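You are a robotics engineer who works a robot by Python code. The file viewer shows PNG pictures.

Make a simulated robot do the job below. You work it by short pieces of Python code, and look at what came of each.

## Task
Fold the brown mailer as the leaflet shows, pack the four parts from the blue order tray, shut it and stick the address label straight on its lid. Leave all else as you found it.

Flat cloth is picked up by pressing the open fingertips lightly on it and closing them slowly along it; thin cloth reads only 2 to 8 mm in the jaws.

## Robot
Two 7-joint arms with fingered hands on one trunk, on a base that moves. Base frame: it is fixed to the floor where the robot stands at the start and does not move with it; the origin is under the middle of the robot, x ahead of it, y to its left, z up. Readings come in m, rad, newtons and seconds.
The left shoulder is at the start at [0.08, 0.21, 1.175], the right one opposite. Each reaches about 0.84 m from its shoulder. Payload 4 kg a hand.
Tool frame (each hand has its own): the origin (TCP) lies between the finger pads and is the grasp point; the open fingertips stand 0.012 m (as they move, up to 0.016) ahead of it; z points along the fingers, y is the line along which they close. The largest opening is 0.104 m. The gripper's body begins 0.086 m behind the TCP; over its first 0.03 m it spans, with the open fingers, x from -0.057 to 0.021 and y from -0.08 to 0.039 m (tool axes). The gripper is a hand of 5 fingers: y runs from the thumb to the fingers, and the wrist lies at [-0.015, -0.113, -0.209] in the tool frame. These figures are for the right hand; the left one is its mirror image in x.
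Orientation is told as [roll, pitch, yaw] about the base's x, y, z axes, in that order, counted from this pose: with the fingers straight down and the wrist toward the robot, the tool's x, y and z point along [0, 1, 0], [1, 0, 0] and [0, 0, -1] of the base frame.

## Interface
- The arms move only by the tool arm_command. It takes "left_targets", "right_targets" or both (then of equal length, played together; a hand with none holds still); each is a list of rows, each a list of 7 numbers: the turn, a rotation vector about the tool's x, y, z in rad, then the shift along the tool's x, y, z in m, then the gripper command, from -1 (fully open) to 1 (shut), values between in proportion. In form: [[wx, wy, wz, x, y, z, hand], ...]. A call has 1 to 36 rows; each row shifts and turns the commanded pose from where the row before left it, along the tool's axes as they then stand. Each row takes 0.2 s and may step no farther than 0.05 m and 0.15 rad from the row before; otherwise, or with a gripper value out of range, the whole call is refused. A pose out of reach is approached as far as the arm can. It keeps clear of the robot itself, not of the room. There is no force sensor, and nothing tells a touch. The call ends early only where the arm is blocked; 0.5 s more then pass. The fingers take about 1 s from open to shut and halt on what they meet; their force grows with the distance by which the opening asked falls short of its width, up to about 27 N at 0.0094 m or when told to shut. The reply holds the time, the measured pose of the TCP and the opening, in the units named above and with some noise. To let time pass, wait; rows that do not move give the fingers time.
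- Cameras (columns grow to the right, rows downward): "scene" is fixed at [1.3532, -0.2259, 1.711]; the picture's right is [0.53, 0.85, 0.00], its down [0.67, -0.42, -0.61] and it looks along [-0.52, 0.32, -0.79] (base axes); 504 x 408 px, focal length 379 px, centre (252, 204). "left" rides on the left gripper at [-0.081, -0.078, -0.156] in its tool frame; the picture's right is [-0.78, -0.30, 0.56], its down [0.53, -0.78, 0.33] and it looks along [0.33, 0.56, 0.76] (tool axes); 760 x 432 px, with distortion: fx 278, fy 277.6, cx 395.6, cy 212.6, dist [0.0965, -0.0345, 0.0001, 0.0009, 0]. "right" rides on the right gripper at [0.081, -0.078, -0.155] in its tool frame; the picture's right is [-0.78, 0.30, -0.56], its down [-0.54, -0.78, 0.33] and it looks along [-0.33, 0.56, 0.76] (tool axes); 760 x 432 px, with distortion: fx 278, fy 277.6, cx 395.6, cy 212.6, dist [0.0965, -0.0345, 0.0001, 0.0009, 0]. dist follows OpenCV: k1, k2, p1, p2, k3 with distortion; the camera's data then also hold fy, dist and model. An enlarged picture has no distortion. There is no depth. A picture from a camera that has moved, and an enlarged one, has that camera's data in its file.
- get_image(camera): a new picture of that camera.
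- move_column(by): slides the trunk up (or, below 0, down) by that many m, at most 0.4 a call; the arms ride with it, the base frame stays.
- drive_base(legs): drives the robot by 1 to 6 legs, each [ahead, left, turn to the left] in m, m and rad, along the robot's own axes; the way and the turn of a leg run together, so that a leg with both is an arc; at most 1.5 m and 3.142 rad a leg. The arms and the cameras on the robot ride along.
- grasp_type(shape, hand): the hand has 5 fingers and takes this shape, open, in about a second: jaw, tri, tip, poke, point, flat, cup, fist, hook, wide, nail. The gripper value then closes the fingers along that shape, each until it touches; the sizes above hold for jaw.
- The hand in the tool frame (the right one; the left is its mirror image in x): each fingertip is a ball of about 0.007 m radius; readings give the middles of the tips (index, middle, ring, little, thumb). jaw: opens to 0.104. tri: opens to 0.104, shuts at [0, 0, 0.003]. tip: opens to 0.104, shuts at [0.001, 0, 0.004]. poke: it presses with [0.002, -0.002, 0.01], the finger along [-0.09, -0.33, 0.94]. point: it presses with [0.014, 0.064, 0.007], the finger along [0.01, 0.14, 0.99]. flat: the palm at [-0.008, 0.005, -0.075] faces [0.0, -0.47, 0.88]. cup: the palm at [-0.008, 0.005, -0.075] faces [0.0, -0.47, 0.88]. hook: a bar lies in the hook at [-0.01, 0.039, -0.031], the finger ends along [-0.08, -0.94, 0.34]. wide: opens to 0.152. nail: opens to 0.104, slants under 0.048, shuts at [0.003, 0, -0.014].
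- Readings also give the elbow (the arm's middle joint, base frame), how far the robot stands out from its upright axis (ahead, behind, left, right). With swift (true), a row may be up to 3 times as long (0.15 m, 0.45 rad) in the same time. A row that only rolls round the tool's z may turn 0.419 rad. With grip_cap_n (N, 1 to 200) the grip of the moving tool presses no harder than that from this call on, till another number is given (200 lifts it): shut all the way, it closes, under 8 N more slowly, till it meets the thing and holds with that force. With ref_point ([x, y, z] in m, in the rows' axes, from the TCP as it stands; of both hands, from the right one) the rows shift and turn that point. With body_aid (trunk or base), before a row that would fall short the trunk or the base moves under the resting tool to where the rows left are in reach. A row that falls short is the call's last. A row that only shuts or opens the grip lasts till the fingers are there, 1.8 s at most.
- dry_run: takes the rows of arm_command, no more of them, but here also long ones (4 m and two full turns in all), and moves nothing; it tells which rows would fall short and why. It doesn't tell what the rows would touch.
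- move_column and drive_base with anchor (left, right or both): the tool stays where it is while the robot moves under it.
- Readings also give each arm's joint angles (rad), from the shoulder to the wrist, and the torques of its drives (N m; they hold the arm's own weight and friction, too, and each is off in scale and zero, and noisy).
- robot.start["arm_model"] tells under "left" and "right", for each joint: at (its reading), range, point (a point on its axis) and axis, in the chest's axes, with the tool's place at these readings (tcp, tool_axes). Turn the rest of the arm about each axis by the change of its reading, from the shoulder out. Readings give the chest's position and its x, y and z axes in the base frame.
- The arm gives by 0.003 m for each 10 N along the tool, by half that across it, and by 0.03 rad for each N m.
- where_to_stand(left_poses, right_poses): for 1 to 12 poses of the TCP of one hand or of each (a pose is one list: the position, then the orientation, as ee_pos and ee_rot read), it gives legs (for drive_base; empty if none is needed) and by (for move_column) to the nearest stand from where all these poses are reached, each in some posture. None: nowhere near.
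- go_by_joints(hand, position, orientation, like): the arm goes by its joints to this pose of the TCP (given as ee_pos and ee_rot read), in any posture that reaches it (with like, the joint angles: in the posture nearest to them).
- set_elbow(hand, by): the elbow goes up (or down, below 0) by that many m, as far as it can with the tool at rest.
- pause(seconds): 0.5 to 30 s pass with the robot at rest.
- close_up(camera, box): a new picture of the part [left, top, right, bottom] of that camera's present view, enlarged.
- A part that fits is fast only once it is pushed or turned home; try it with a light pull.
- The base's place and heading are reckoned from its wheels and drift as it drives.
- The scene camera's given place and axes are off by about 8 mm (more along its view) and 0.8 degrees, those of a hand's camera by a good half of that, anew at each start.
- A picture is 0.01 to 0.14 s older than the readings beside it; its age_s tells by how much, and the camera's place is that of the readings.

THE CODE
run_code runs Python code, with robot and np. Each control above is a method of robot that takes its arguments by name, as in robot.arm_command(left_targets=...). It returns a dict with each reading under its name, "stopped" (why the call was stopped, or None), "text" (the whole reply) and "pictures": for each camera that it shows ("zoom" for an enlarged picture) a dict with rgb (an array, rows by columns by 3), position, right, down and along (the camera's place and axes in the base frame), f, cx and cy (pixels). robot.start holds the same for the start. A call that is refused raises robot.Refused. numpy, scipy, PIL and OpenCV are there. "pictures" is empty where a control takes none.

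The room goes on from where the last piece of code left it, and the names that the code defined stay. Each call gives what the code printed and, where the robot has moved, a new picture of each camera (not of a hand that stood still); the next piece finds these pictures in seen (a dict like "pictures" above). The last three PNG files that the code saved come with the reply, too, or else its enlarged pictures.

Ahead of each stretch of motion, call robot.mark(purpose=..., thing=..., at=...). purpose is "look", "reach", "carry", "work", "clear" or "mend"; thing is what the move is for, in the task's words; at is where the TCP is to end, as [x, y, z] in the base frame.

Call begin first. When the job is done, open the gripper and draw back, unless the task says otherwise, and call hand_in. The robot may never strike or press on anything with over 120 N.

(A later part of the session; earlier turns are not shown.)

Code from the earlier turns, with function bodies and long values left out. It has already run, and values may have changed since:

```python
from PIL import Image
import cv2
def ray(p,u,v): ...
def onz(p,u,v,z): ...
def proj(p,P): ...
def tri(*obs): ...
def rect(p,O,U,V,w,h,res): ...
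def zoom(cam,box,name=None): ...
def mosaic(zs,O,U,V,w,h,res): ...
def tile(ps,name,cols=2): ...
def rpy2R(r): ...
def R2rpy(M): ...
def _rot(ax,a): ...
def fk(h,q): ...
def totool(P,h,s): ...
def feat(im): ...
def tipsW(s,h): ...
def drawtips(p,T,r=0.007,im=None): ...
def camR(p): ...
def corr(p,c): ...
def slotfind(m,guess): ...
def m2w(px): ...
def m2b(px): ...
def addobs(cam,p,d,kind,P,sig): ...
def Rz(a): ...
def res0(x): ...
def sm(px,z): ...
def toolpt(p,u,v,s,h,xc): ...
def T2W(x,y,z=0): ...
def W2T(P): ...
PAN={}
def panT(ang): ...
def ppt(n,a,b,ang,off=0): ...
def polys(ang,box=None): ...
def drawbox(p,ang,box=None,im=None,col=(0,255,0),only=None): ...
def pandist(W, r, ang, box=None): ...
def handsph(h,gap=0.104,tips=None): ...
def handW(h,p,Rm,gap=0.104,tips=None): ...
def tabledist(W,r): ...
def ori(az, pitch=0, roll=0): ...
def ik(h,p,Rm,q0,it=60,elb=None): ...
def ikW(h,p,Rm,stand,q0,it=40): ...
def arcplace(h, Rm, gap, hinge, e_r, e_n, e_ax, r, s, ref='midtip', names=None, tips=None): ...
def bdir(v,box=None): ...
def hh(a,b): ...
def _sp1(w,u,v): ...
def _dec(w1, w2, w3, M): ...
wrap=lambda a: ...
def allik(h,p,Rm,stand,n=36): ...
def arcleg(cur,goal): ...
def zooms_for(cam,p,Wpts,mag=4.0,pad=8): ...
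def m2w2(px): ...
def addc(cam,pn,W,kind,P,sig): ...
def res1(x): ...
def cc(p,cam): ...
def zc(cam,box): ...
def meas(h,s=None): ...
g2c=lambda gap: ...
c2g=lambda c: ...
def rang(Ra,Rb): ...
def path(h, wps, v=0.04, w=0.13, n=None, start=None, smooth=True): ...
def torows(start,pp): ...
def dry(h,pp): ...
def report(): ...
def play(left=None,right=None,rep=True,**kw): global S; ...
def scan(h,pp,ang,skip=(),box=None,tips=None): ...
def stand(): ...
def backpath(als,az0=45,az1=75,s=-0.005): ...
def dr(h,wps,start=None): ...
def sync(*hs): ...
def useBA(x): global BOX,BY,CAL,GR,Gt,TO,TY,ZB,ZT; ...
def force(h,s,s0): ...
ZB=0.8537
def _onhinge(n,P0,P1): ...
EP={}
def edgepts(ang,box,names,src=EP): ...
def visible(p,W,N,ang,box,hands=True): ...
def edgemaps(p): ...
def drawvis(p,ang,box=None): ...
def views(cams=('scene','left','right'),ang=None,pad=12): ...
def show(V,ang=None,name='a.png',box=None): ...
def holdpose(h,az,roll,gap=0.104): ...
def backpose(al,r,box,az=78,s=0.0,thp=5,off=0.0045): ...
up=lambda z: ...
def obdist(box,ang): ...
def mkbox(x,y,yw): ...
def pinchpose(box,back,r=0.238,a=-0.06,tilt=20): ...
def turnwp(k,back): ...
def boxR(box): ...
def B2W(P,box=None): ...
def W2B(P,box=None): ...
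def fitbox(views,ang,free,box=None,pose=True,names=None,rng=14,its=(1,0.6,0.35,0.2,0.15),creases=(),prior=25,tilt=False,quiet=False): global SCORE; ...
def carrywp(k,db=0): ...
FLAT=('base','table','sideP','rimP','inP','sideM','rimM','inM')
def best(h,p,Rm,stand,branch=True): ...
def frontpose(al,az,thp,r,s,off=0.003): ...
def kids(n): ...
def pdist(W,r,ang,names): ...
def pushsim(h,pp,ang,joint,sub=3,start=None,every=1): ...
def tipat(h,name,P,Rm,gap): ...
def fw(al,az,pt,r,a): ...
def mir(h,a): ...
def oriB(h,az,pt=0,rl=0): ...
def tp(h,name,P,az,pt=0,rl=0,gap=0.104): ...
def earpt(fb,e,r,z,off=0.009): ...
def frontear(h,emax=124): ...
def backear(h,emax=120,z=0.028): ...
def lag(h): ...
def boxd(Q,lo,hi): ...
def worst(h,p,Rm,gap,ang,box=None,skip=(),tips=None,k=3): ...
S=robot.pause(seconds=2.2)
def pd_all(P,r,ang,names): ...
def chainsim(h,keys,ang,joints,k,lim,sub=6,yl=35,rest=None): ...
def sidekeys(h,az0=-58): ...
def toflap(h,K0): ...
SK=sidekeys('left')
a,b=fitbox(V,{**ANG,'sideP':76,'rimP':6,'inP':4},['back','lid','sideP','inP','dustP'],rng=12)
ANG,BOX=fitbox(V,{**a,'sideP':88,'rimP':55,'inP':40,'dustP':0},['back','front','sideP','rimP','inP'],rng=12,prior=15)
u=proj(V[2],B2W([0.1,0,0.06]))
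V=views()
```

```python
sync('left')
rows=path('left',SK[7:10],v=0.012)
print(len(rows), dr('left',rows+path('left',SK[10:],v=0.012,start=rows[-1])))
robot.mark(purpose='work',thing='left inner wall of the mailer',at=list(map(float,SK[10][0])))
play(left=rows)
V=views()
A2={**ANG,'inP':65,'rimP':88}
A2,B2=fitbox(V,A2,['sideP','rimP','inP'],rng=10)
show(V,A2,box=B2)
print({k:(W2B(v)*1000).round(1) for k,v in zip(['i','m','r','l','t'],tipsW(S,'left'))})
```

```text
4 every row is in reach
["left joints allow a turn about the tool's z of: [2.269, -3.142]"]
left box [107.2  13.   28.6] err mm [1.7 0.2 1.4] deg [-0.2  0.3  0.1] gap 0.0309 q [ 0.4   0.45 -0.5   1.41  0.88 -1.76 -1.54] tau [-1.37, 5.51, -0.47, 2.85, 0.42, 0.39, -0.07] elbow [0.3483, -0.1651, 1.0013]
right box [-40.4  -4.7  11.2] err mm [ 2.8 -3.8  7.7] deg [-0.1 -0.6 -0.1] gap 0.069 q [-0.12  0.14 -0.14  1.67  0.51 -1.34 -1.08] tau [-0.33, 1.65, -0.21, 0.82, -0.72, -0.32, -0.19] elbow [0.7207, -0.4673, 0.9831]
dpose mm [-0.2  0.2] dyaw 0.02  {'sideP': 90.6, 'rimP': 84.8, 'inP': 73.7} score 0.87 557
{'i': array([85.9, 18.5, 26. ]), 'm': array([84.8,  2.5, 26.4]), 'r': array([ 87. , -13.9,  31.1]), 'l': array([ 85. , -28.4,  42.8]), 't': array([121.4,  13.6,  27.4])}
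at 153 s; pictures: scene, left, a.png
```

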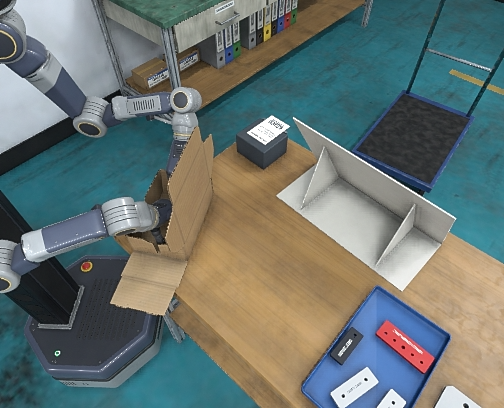

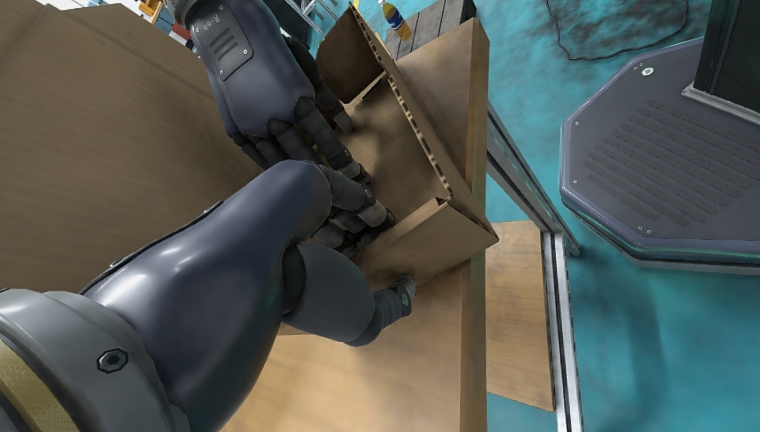

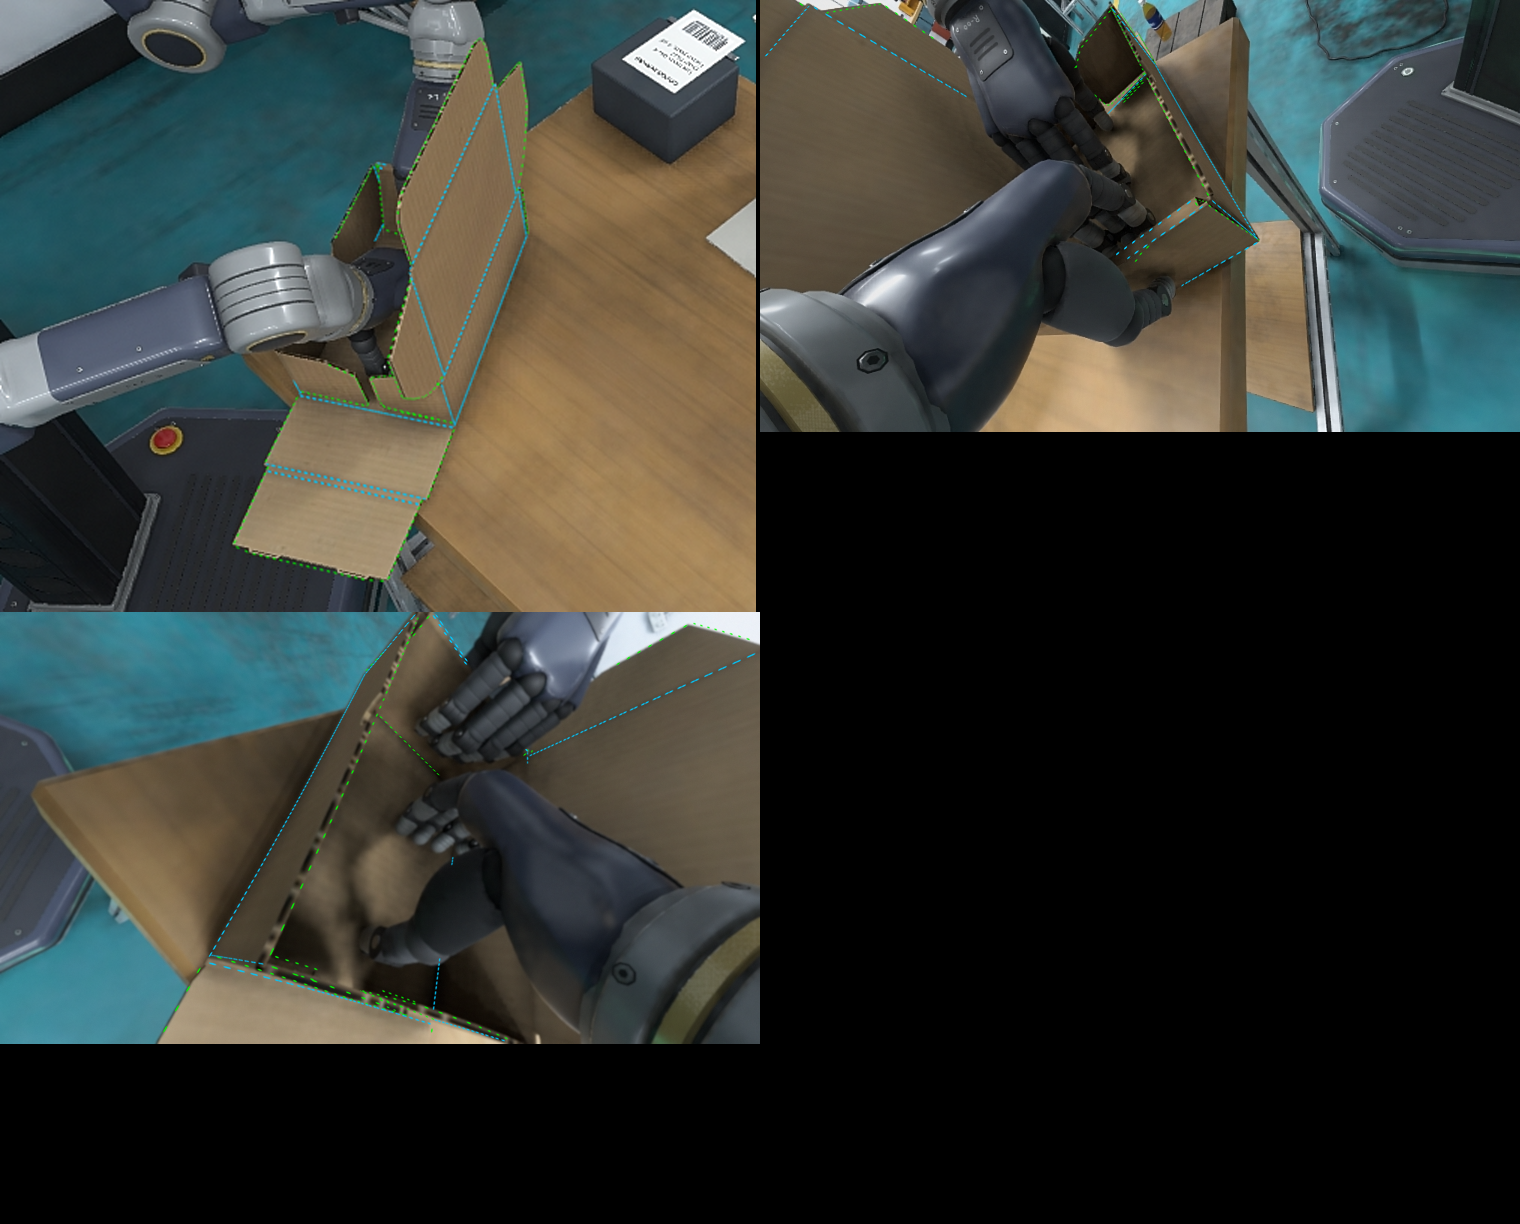

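```python
ANG,BOX=A2,B2
p,R,g=SK[10]
p=p-bdir([0.0012,0,0]) if 'bdir' in dir() else p
rows=path('left',[(p,R,0.83)],v=0.004,n=2)+[(p,R,1.0)]
play(left=rows)
V=views()
A2={**ANG,'inP':90,'rimP':90}
A2,B2=fitbox(V,A2,['sideP','rimP','inP'],rng=8)
show(V,A2,box=B2)
print({k:(W2B(v)*1000).round(1) for k,v in zip(['i','m','r','l','t'],tipsW(S,'left'))})
zoom('right',[330,40,570,180],'b.png')
```

```text
["left joints allow a turn about the tool's z of: [2.269, -3.142]"]
left box [108.7  12.   28.6] err mm [-2.8 -0.6  3.4] deg [-0.3  0.1 -0.3] gap 0.0247 q [ 0.41  0.46 -0.5   1.4   0.89 -1.77 -1.56] tau [1.07, 5.84, 0.3, 1.11, -1.73, 0.57, -0.22] elbow [0.3512, -0.1615, 1.0048]
right box [-41.1  -4.6  11.7] err mm [ 1.9 -3.5  8.2] deg [ 0.  -0.7 -0.2] gap 0.0677 q [-0.12  0.14 -0.14  1.67  0.51 -1.34 -1.08] tau [-0.35, 1.11, -0.18, 1.38, -0.61, -0.35, -0.17] elbow [0.7207, -0.4673, 0.9831]
dpose mm [0.8 0.2] dyaw 0.02  {'sideP': 96.6, 'rimP': 96.1, 'inP': 88.8} score 0.79 601
{'i': array([88.3, 17.3, 24.1]), 'm': array([87.9,  0.2, 26.2]), 'r': array([ 88.3, -15.2,  30.5]), 'l': array([ 90.5, -28.7,  43. ]), 't': array([120. ,  12.1,  27.8])}
at 154 s; pictures: scene, left, a.png, b.png
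```

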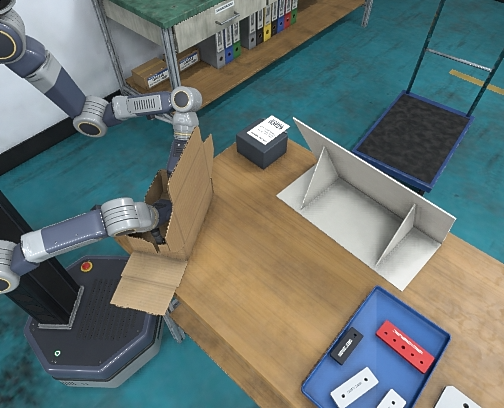

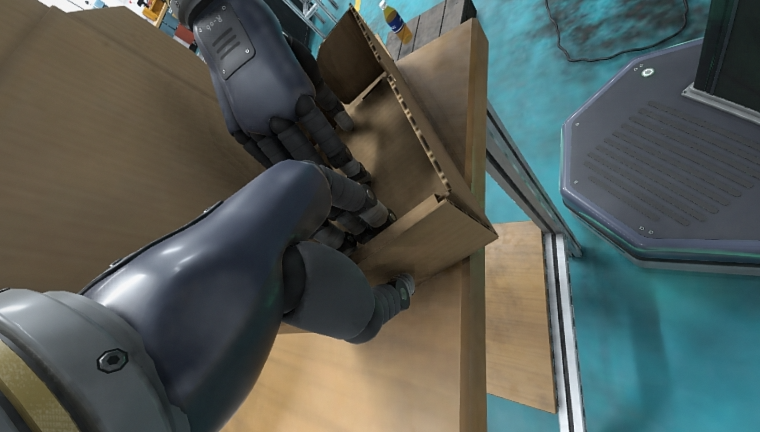

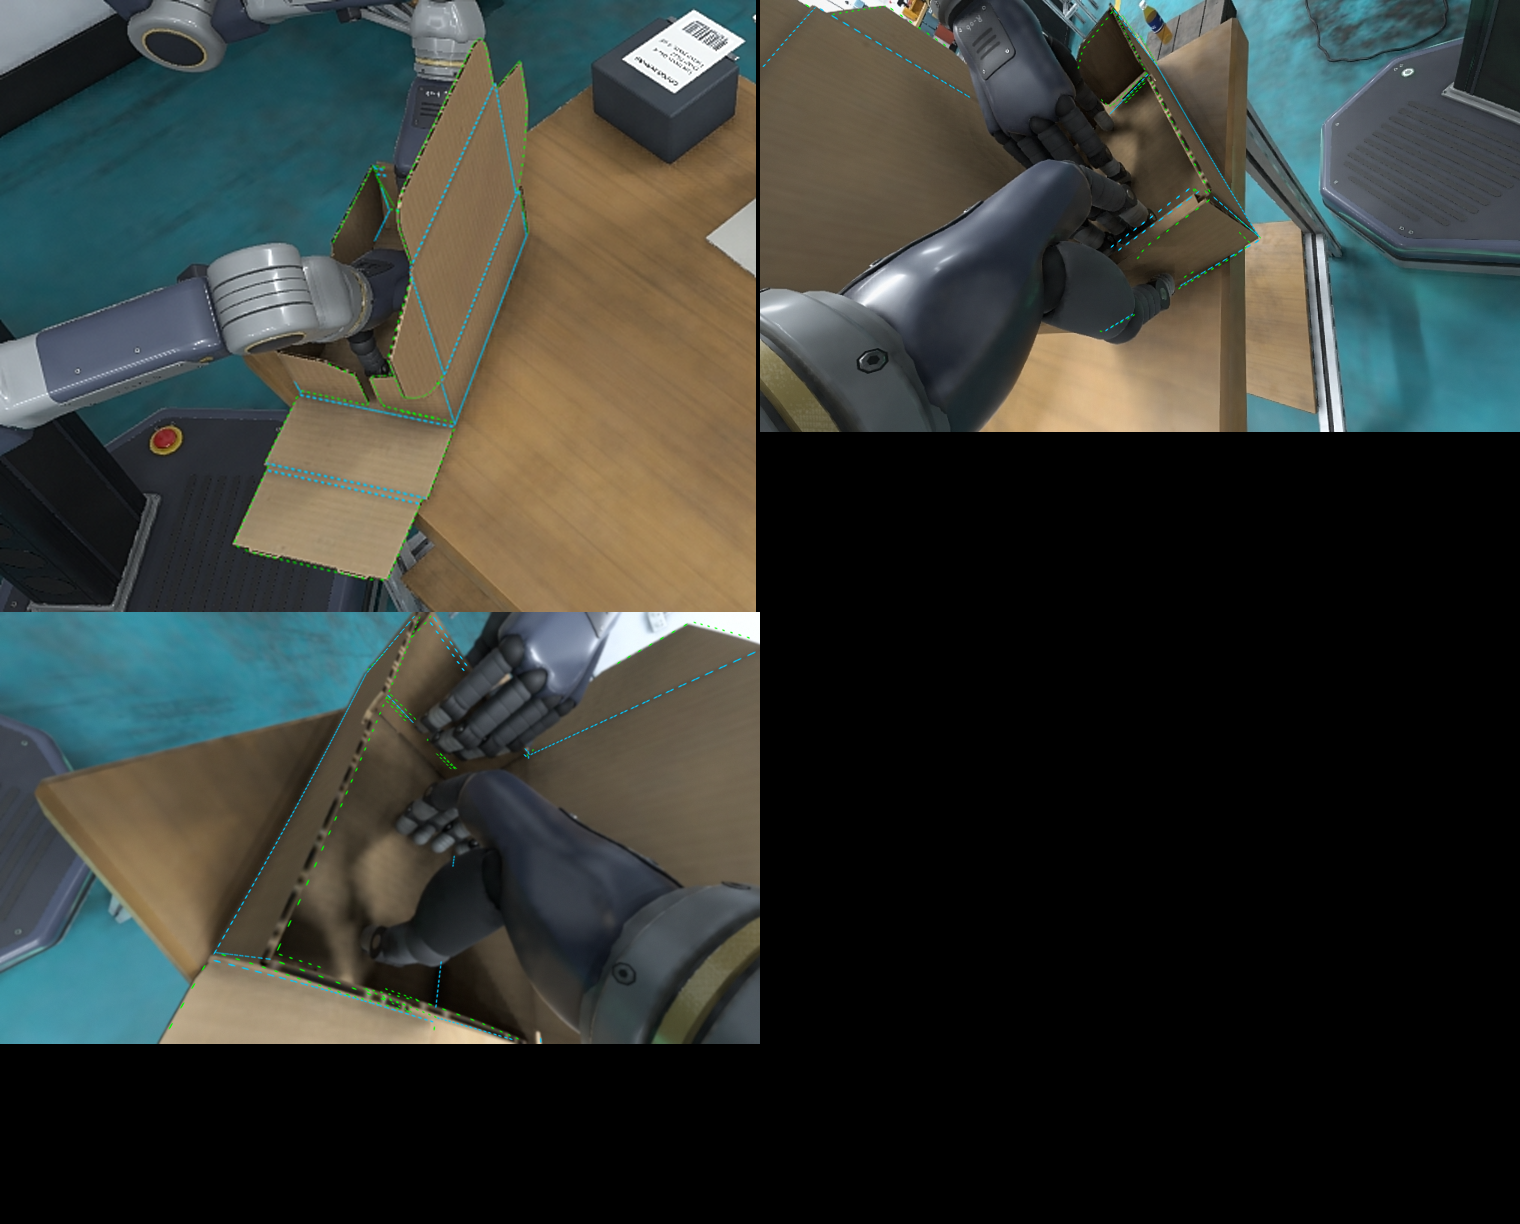

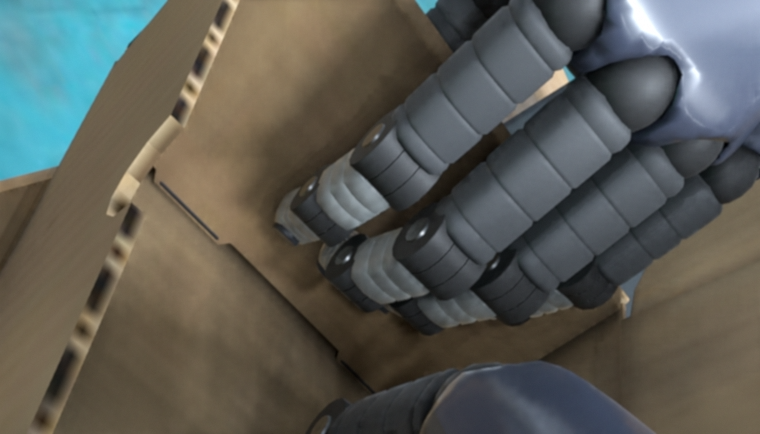

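```python
z1=zoom('right',[365,60,485,180],'b.png')
z2=zoom('left',[380,160,520,260],'c.png')
p=cc(robot.get_image(camera='right')['pictures']['right'],'right')
print(S['left fingertips'] if 'left fingertips' in S else [k for k in S])
```

```text
['stopped', 'text', 'time', 'left_ee_pos', 'left_ee_rot', 'left_finger_gap', 'left_shape', 'left_fingertips', 'left_joint angles', 'left_joint torques', 'left_elbow', 'right_ee_pos', 'right_ee_rot', 'right_finger_gap', 'right_shape', 'right_fingertips', 'right_joint angles', 'right_joint torques', 'right_elbow', "left joints allow a turn about the tool's z of", 'trunk travel left (down, up)', 'robot x, y, heading', 'stands out', 'chest position', 'chest axes', 'pictures']
at 154 s; pictures: b.png, c.png
```

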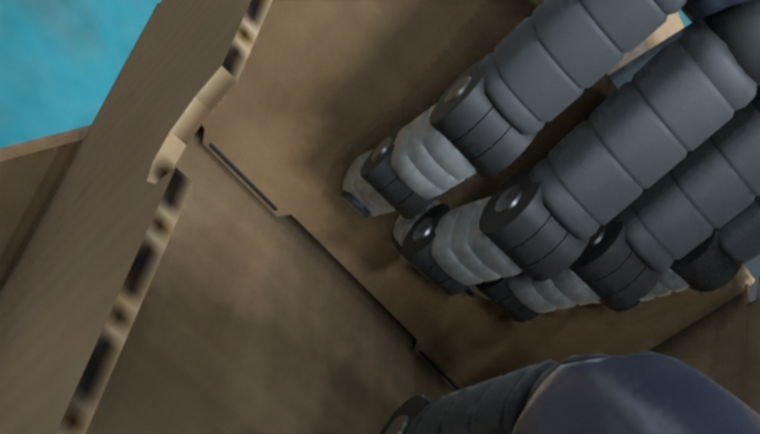

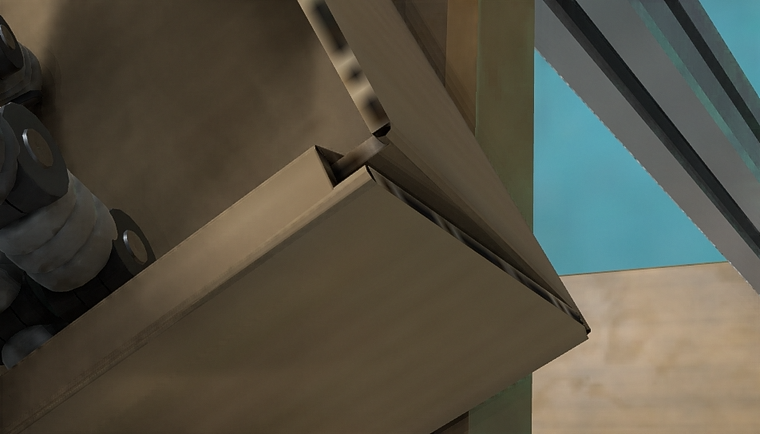

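```python
z=cc(z1,'right')
for uv in [(200,130),(203,143),(211,146),(277,209),(280,216),(292,215),(413,338),(416,350),(455,387),(748,285)]:
    print(uv,[(W2B(onz(z,*uv,ZB+h))*1000).round(1) for h in (0,0.003)])
print((W2B(z['position'])*1000).round(1))
print((np.array([W2B(np.array(t)) for t in tipsW(S,'left')])*1000).round(1))
print(S['left_fingertips'])
import glob,os
print(sorted(glob.glob('*.png')))
print(FLAT)
print(EP['inP'][:5] if 'inP' in EP else None)
```

```text
(200, 130) [array([88.1, 54.4,  1. ]), array([84. , 55.5,  4. ])]
(203, 143) [array([85.4, 52.5,  1. ]), array([81.4, 53.6,  4. ])]
(211, 146) [array([86.7, 50.4,  1. ]), array([82.7, 51.6,  4. ])]
(277, 209) [array([87.3, 28.4,  1. ]), array([83.3, 30.1,  4. ])]
(280, 216) [array([86.2, 27. ,  1. ]), array([82.2, 28.7,  4. ])]
(292, 215) [array([89.9, 23.9,  1. ]), array([85.8, 25.6,  4. ])]
(413, 338) [array([ 89.1, -24. ,   1. ]), array([ 85. , -21.3,   4. ])]
(416, 350) [array([ 86.3, -26. ,   1. ]), array([ 82.3, -23.2,   4. ])]
(455, 387) [array([ 86.8, -43.2,   1. ]), array([ 82.8, -40.1,   4. ])]
(748, 285) [array([ 303.9, -225.6,    1. ]), array([ 295.5, -218.9,    4. ])]
[-115.8  110.8  151.2]
[[ 88.3  17.3  24.1]
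 [ 87.9   0.2  26.2]
 [ 88.3 -15.2  30.5]
 [ 90.5 -28.7  43. ]
 [120.   12.1  27.8]]
[[-0.0055, 0.0204, 0.0042], [0.0117, 0.0208, 0.0032], [0.0273, 0.0203, -0.0001], [0.0416, 0.0181, -0.0117], [-0.0002, -0.0113, 0.0008]]
['a.png', 'b.png', 'c.png', 'leaflet.png']
('base', 'table', 'sideP', 'rimP', 'inP', 'sideM', 'rimM', 'inM')
[[ 0.196  -0.0711  0.      0.9991  0.0415  0.    ]
 [ 0.2023 -0.0708  0.      0.9991  0.0415  0.    ]
 [ 0.2087 -0.0705  0.      0.9991  0.0415  0.    ]
 [ 0.215  -0.0703  0.      0.9991  0.0415  0.    ]
 [ 0.2214 -0.07    0.      0.9991  0.0415  0.    ]]
at 154 s; pictures: none, as the robot has not moved
```

View /workdir/runs/start0/leaflet.png

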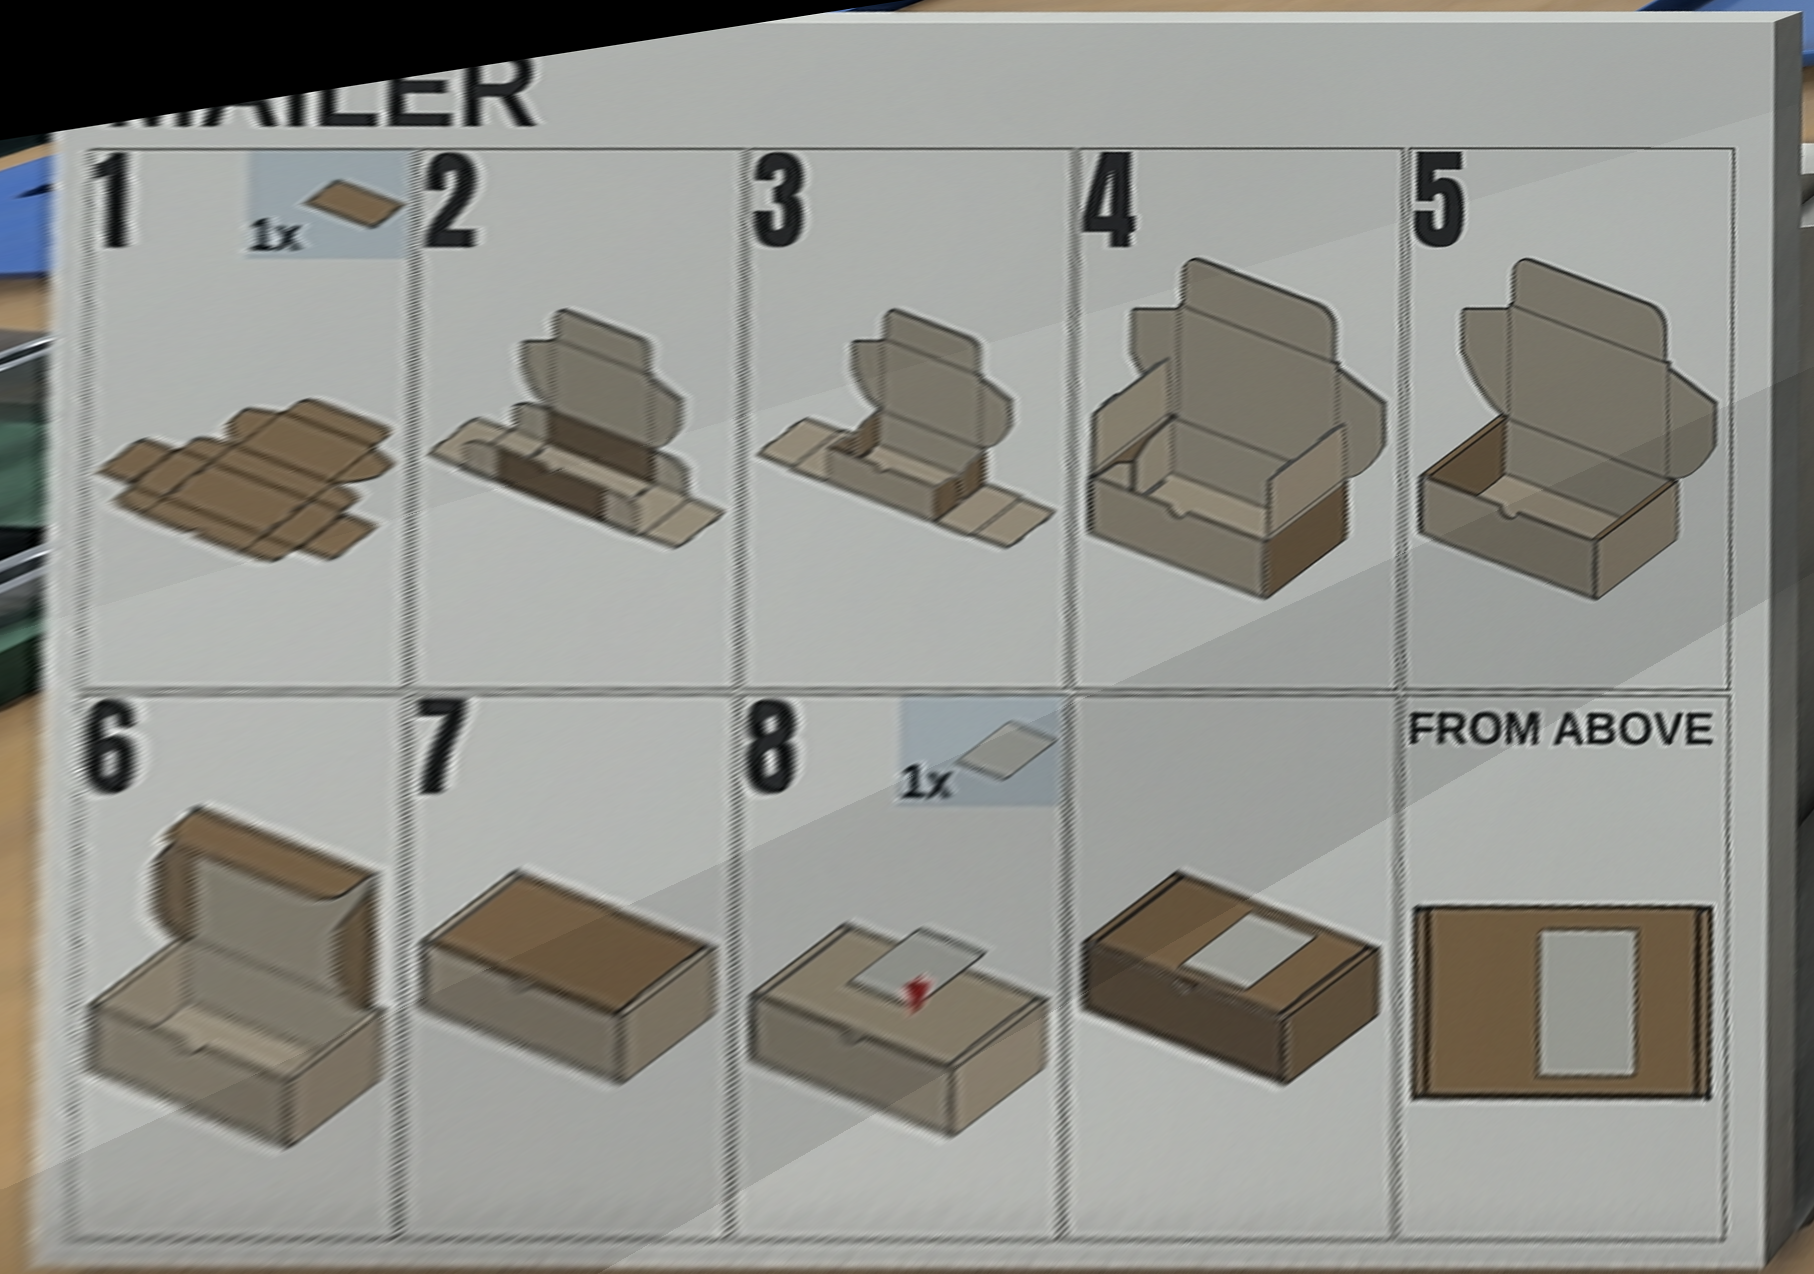

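```python
ims=[zoom('right',[385,85,425,125])['rgb'].astype(float) for _ in range(4)]
im=np.mean(ims,0); im=np.clip((im/255)**0.7*300,0,255).astype(np.uint8)
ims=[zoom('right',[415,130,465,170])['rgb'].astype(float) for _ in range(4)]
im2=np.mean(ims,0); im2=np.clip((im2/255)**0.6*330,0,255).astype(np.uint8)
print(im.shape,im2.shape)
tile([cv2.resize(im,None,fx=1.6,fy=1.6),cv2.resize(im2,None,fx=1.6,fy=1.6)],'a.png',2)
```

```text
(434, 760, 3) (434, 760, 3)
at 154 s; pictures: none, as the robot has not moved
```

View /workdir/runs/start0/a.png

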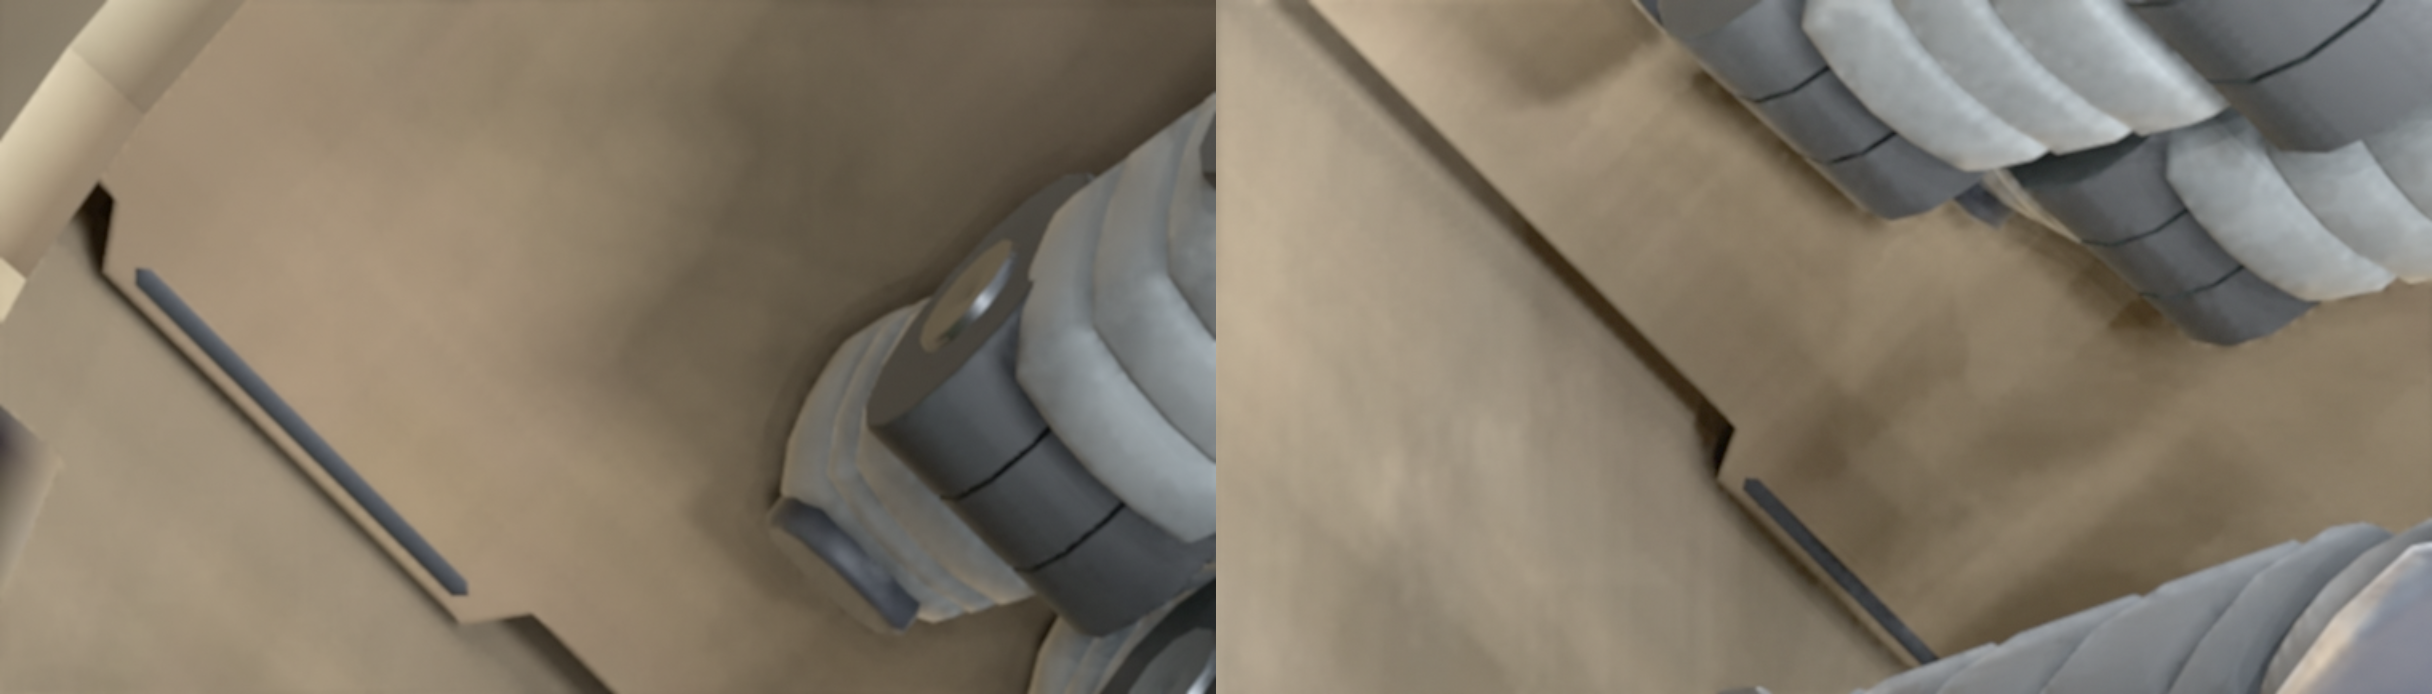

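```python
s0={'left_joint torques':np.array([-1.37, 5.51, -0.47, 2.85, 0.42, 0.39, -0.07])}
print(force('left',S,s0))
A3={**ANG,'sideP':90,'rimP':85,'inP':80}
for P,pt,g in [((-0.085,0,0.012),-3,0.03),((-0.092,0,0.012),0,0.02),((-0.101,0,0.014),8,0.009)]:
    k=tp('left','midtip',P,0,pt,-4,g)
    Sx,r,N=handsph('left',g);W=np.array([W2B(k[0]+k[1]@s) for s in Sx])
    print(P,pt,g,(W2B(k[0])*1000).round(1),{n:(w*1000).round().tolist() for n,w in zip(N,W) if n.endswith('tip')})
    print(worst('left',k[0],k[1],g,A3) if False else '')
```

```text
[ 6.7 -1.7 -6. ]
(-0.085, 0, 0.012) -3 0.03 [106.7  11.4  16.4] {np.str_('idxtip'): [85.0, 17.0, 11.0], np.str_('midtip'): [85.0, 0.0, 12.0], np.str_('ringtip'): [84.0, -17.0, 17.0], np.str_('littip'): [84.0, -31.0, 32.0], np.str_('thtip'): [129.0, 11.0, 15.0]}

(-0.092, 0, 0.012) 0 0.02 [109.   11.3  15.2] {np.str_('idxtip'): [92.0, 17.0, 11.0], np.str_('midtip'): [92.0, -0.0, 12.0], np.str_('ringtip'): [91.0, -17.0, 17.0], np.str_('littip'): [92.0, -31.0, 32.0], np.str_('thtip'): [126.0, 11.0, 13.0]}

(-0.101, 0, 0.014) 8 0.009 [112.9  11.2  15.6] {np.str_('idxtip'): [101.0, 17.0, 13.0], np.str_('midtip'): [101.0, 0.0, 14.0], np.str_('ringtip'): [101.0, -17.0, 19.0], np.str_('littip'): [103.0, -31.0, 33.0], np.str_('thtip'): [124.0, 11.0, 12.0]}
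at 154 s; pictures: none, as the robot has not moved
```

```python
ANG={**ANG,'sideP':90,'rimP':85,'inP':80}
def lk(h,a,z,pt,g,b=0.0113): return (B2W([mir(h,-a),b,z]),oriB(h,0,pt,-4),g2c(g))
K=[lk('left',0.105,0.027,-2,0.031),lk('left',0.104,0.0155,-4,0.031),lk('left',0.108,0.0155,2,0.0),lk('left',0.111,0.0165,9,0.0)]
for k,g,A in zip(K,(0.031,0.031,0.02,0.01),(ANG,ANG,ANG,{**ANG,'rimP':90,'inP':90})):
    print(worst('left',k[0],k[1],g,A,k=5))
rows=path('left',K[:1],n=1)+path('left',K[1:2],n=2,start=K[0])+path('left',K[2:3],n=3,start=K[1])+path('left',K[3:],n=3,start=K[2])
rows+=[rows[-1]]*2
robot.mark(purpose='work',thing='left inner wall of the mailer',at=list(map(float,K[-1][0])))
play(left=rows)
print((np.array([W2B(np.array(t)) for t in tipsW(S,'left')])*1000).round(1))
print(force('left',S,s0))
z1=zoom('right',[330,40,570,180],'b.png')
z2=zoom('left',[360,130,540,260],'c.png')
```

```text
[(2.5, 'rimP', 'th'), (2.5, 'sideP', 'th'), (5.0, 'inP', 'idxtip'), (5.4, 'earFP', 'thtip'), (14.3, 'base', 'idxtip')]
[(-1.6, 'rimP', 'th'), (-1.6, 'sideP', 'th'), (1.9, 'earFP', 'th'), (2.0, 'base', 'idxtip'), (2.7, 'inP', 'idxtip')]
[(-5.5, 'inP', 'idxtip'), (1.0, 'sideP', 'thtip'), (2.7, 'earFP', 'thtip'), (4.2, 'base', 'idxtip'), (5.9, 'table', 'thtip')]
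[(-1.4, 'sideP', 'thtip'), (0.2, 'inP', 'littip'), (0.3, 'earFP', 'thtip'), (1.4, 'earBP', 'littip'), (4.4, 'rimP', 'lit')]
["left joints allow a turn about the tool's z of: [1.92, -3.316]"]
left box [112.5  12.1  12.8] err mm [ 1.5  0.8 -3.7] deg [ 0.1  0.7 -0.1] gap 0.0148 q [ 0.44  0.46 -0.45  1.27  1.   -1.76 -1.68] tau [-1.49, 8.88, 0.27, 4.94, 1.91, 0.36, 0.01] elbow [0.3494, -0.1657, 1.0043]
right box [-41.1  -4.4  11.9] err mm [ 1.9 -3.3  8.4] deg [ 0.  -0.5  0.1] gap 0.0677 q [-0.12  0.14 -0.13  1.67  0.52 -1.34 -1.08] tau [-1.11, 1.97, -0.77, 1.12, -0.62, -0.29, -0.11] elbow [0.72, -0.4722, 0.9803]
[[ 99.3  16.9  11.3]
 [ 97.8   0.8  14.2]
 [ 99.  -13.8  17.3]
 [ 99.1 -30.2  29.4]
 [118.4  12.   11.6]]
[-0.2 -1.3  9.2]
at 157 s; pictures: scene, left, b.png, c.png
```

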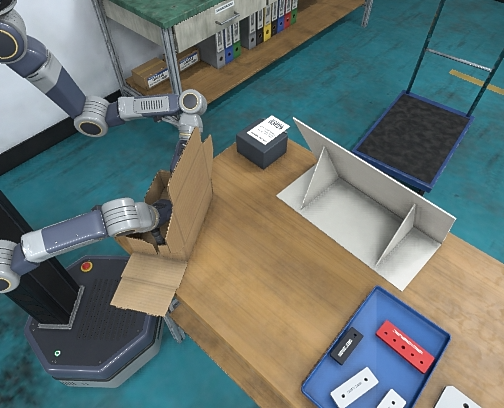

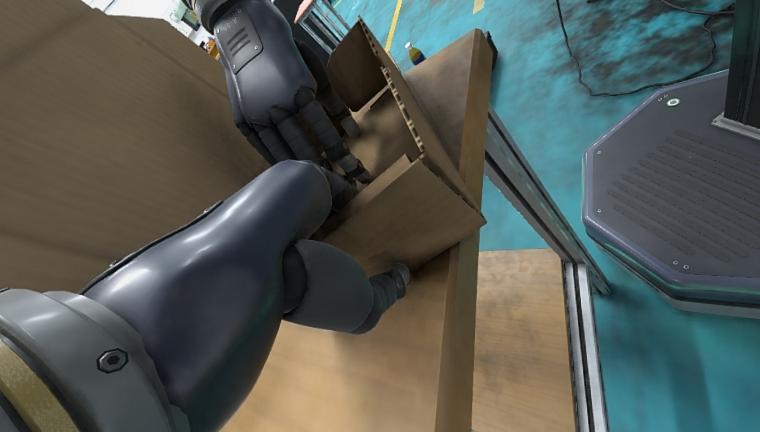

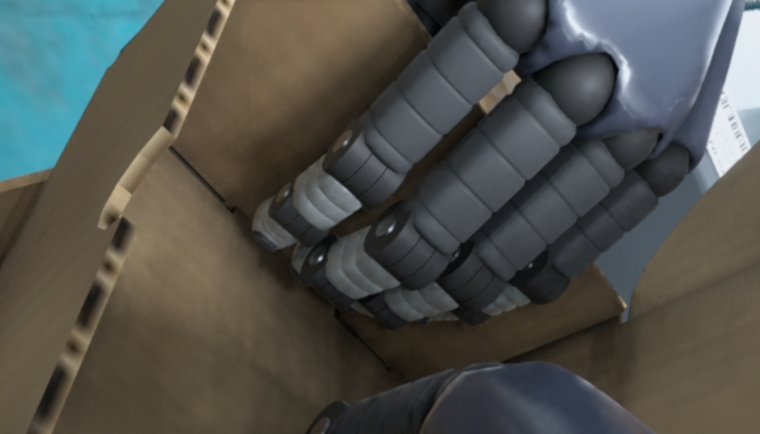

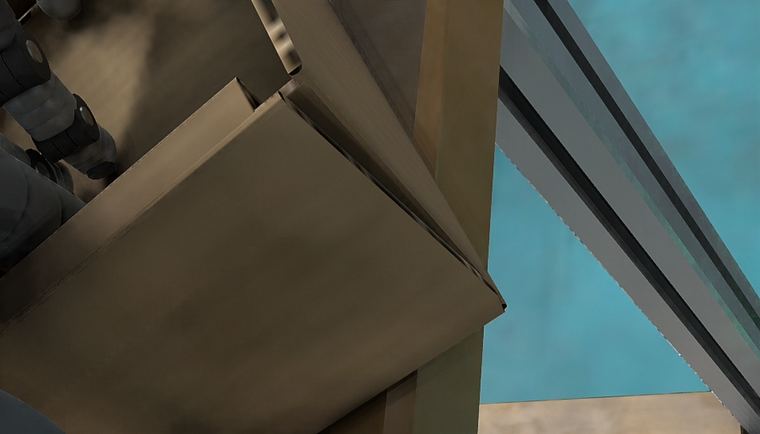

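```python
ims=[zoom('right',[375,75,465,170]) for _ in range(4)]
im=np.mean([i['rgb'].astype(float) for i in ims],0); im=np.clip((im/255)**0.6*330,0,255).astype(np.uint8)
Image.fromarray(cv2.resize(im,None,fx=1.8,fy=1.8)).save('b.png')
V=views()
A2={**ANG,'inP':90,'rimP':90}
A2,B2=fitbox(V,A2,['sideP','rimP','inP','front','back','lid','earFM','earBM'],rng=6)
show(V,A2,box=B2)
z=cc(z1,'right')
for uv in [(172,148),(225,203),(232,208),(335,318),(385,365)]:
    print(uv,(W2B(onz(z,*uv,ZB))*1000).round(1))
```

```text
dpose mm [-1.4  0.3] dyaw 0.32  {'sideP': 86.9, 'rimP': 63.7, 'inP': 109.8, 'front': 86.3, 'back': 90.3, 'lid': 2.5, 'earFM': 89.8, 'earBM': 90.5} score 0.83 576
(172, 148) [104.9  51.4   1. ]
(225, 203) [104.6  29.6   1. ]
(232, 208) [105.4  26.9   1. ]
(335, 318) [103.8 -22.1   1. ]
(385, 365) [105.5 -48.6   1. ]
at 157 s; pictures: b.png, a.png
```

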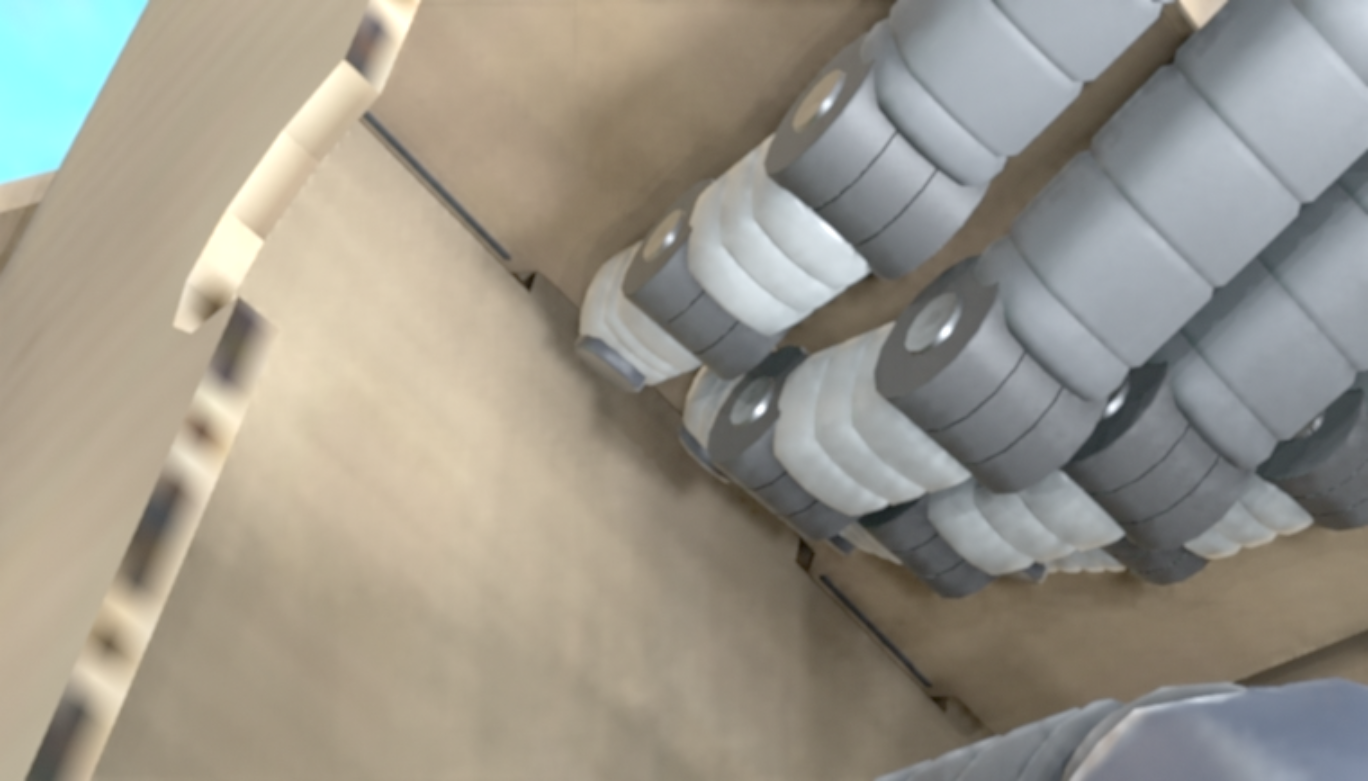

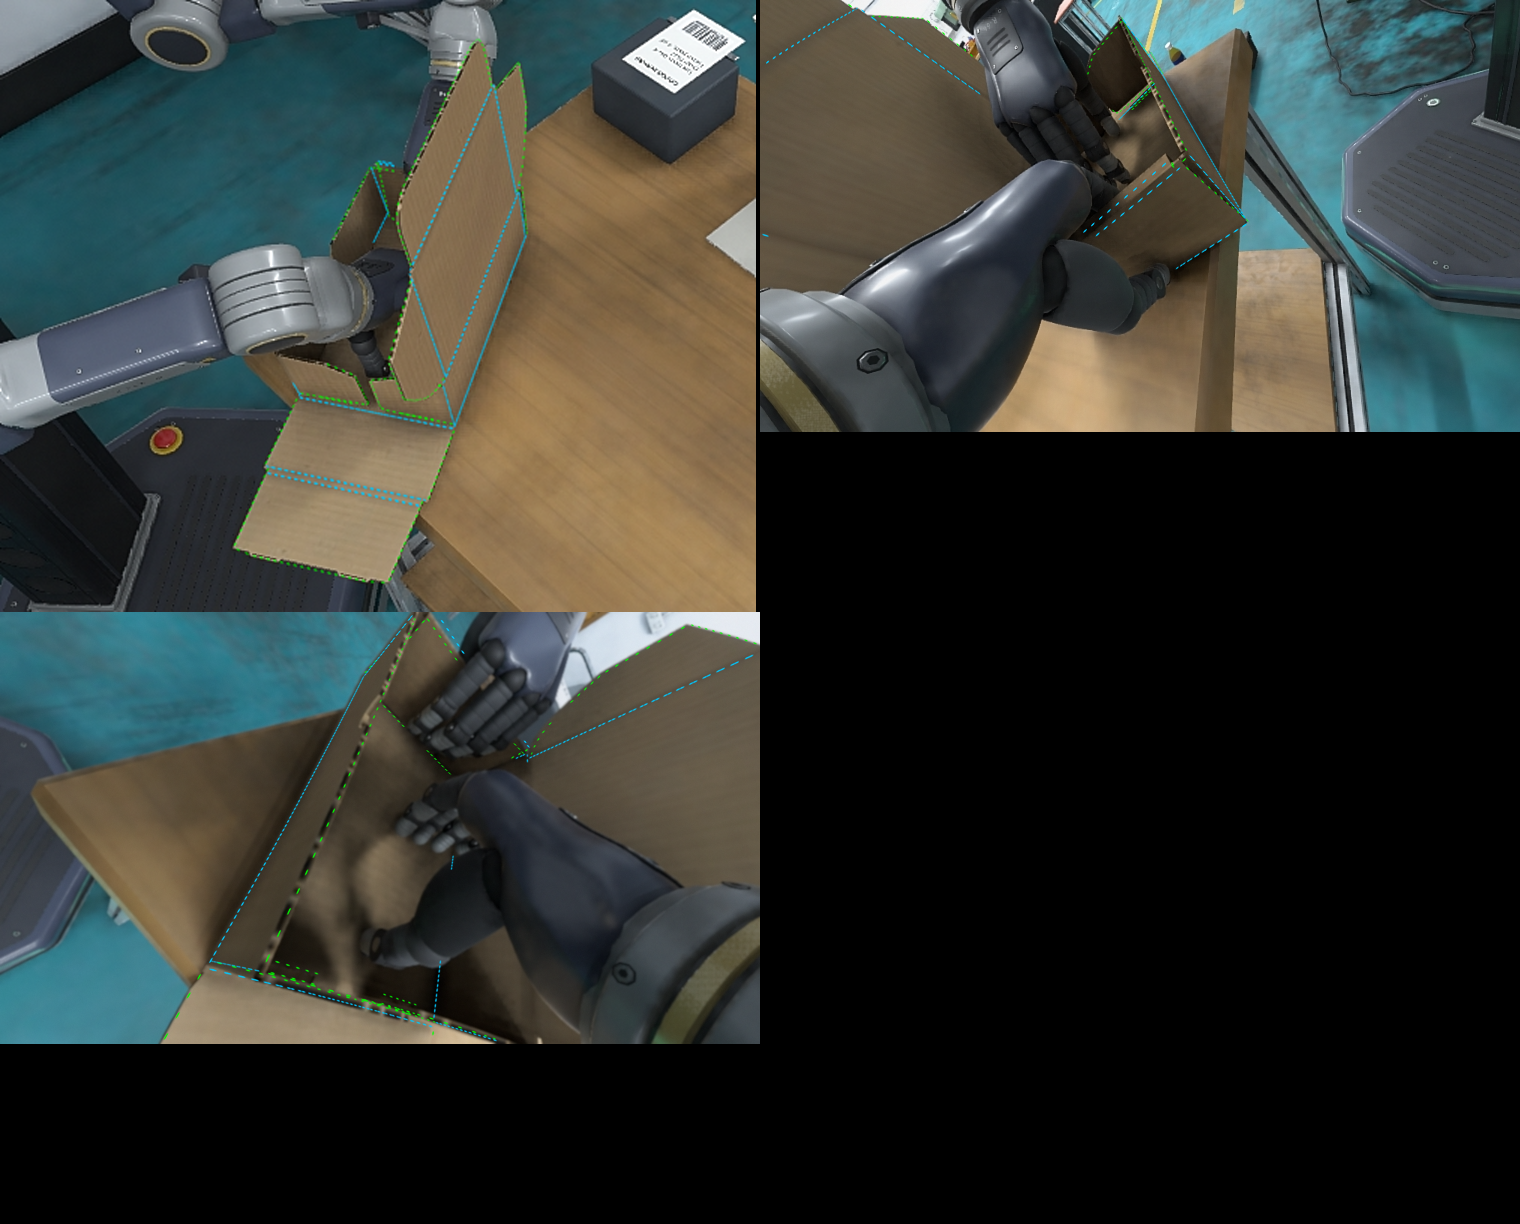

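```python
BOXk=BOX
K=[lk('left',0.1115,0.0115,2,0.0)]
rows=path('left',K,n=3);rows+=[rows[-1]]
robot.mark(purpose='work',thing='left inner wall of the mailer',at=list(map(float,K[-1][0])))
play(left=rows)
print((np.array([W2B(np.array(t)) for t in tipsW(S,'left')])*1000).round(1))
print(force('left',S,s0))
def bright(cam,box,name=None,n=3,f=1.5,gam=0.6):
    ims=[zoom(cam,box) for _ in range(n)]
    im=np.mean([i['rgb'].astype(float) for i in ims],0); im=np.clip((im/255)**gam*310,0,255).astype(np.uint8)
    im=cv2.resize(im,None,fx=f,fy=f)
    if name: Image.fromarray(im).save(name)
    return im
bright('right',[375,75,465,170],'b.png');
z2=zoom('left',[360,130,540,260],'c.png')
```

```text
["left joints allow a turn about the tool's z of: [2.094, -3.316]"]
left box [112.3  11.9  12.7] err mm [0.8 0.6 1.2] deg [ 0.1  0.2 -0.2] gap 0.0147 q [ 0.42  0.45 -0.49  1.34  0.9  -1.74 -1.61] tau [-0.87, 7.16, 0.4, 3.39, 0.59, 0.62, -0.04] elbow [0.3525, -0.1667, 1.0024]
right box [-41.3  -4.2  11.9] err mm [ 1.7 -3.1  8.4] deg [ 0.  -0.5  0.1] gap 0.0677 q [-0.12  0.14 -0.13  1.67  0.52 -1.34 -1.09] tau [-1.13, 1.41, -0.87, 1.32, -0.45, -0.47, -0.1] elbow [0.72, -0.4722, 0.9803]
[[ 99.3  16.6   9.7]
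 [ 99.9   1.   11.4]
 [ 98.5 -14.1  15.8]
 [ 98.6 -30.4  29.4]
 [118.3  11.8  12.2]]
[ 1.5 -1.4  2.6]
at 158 s; pictures: scene, left, b.png, c.png
```

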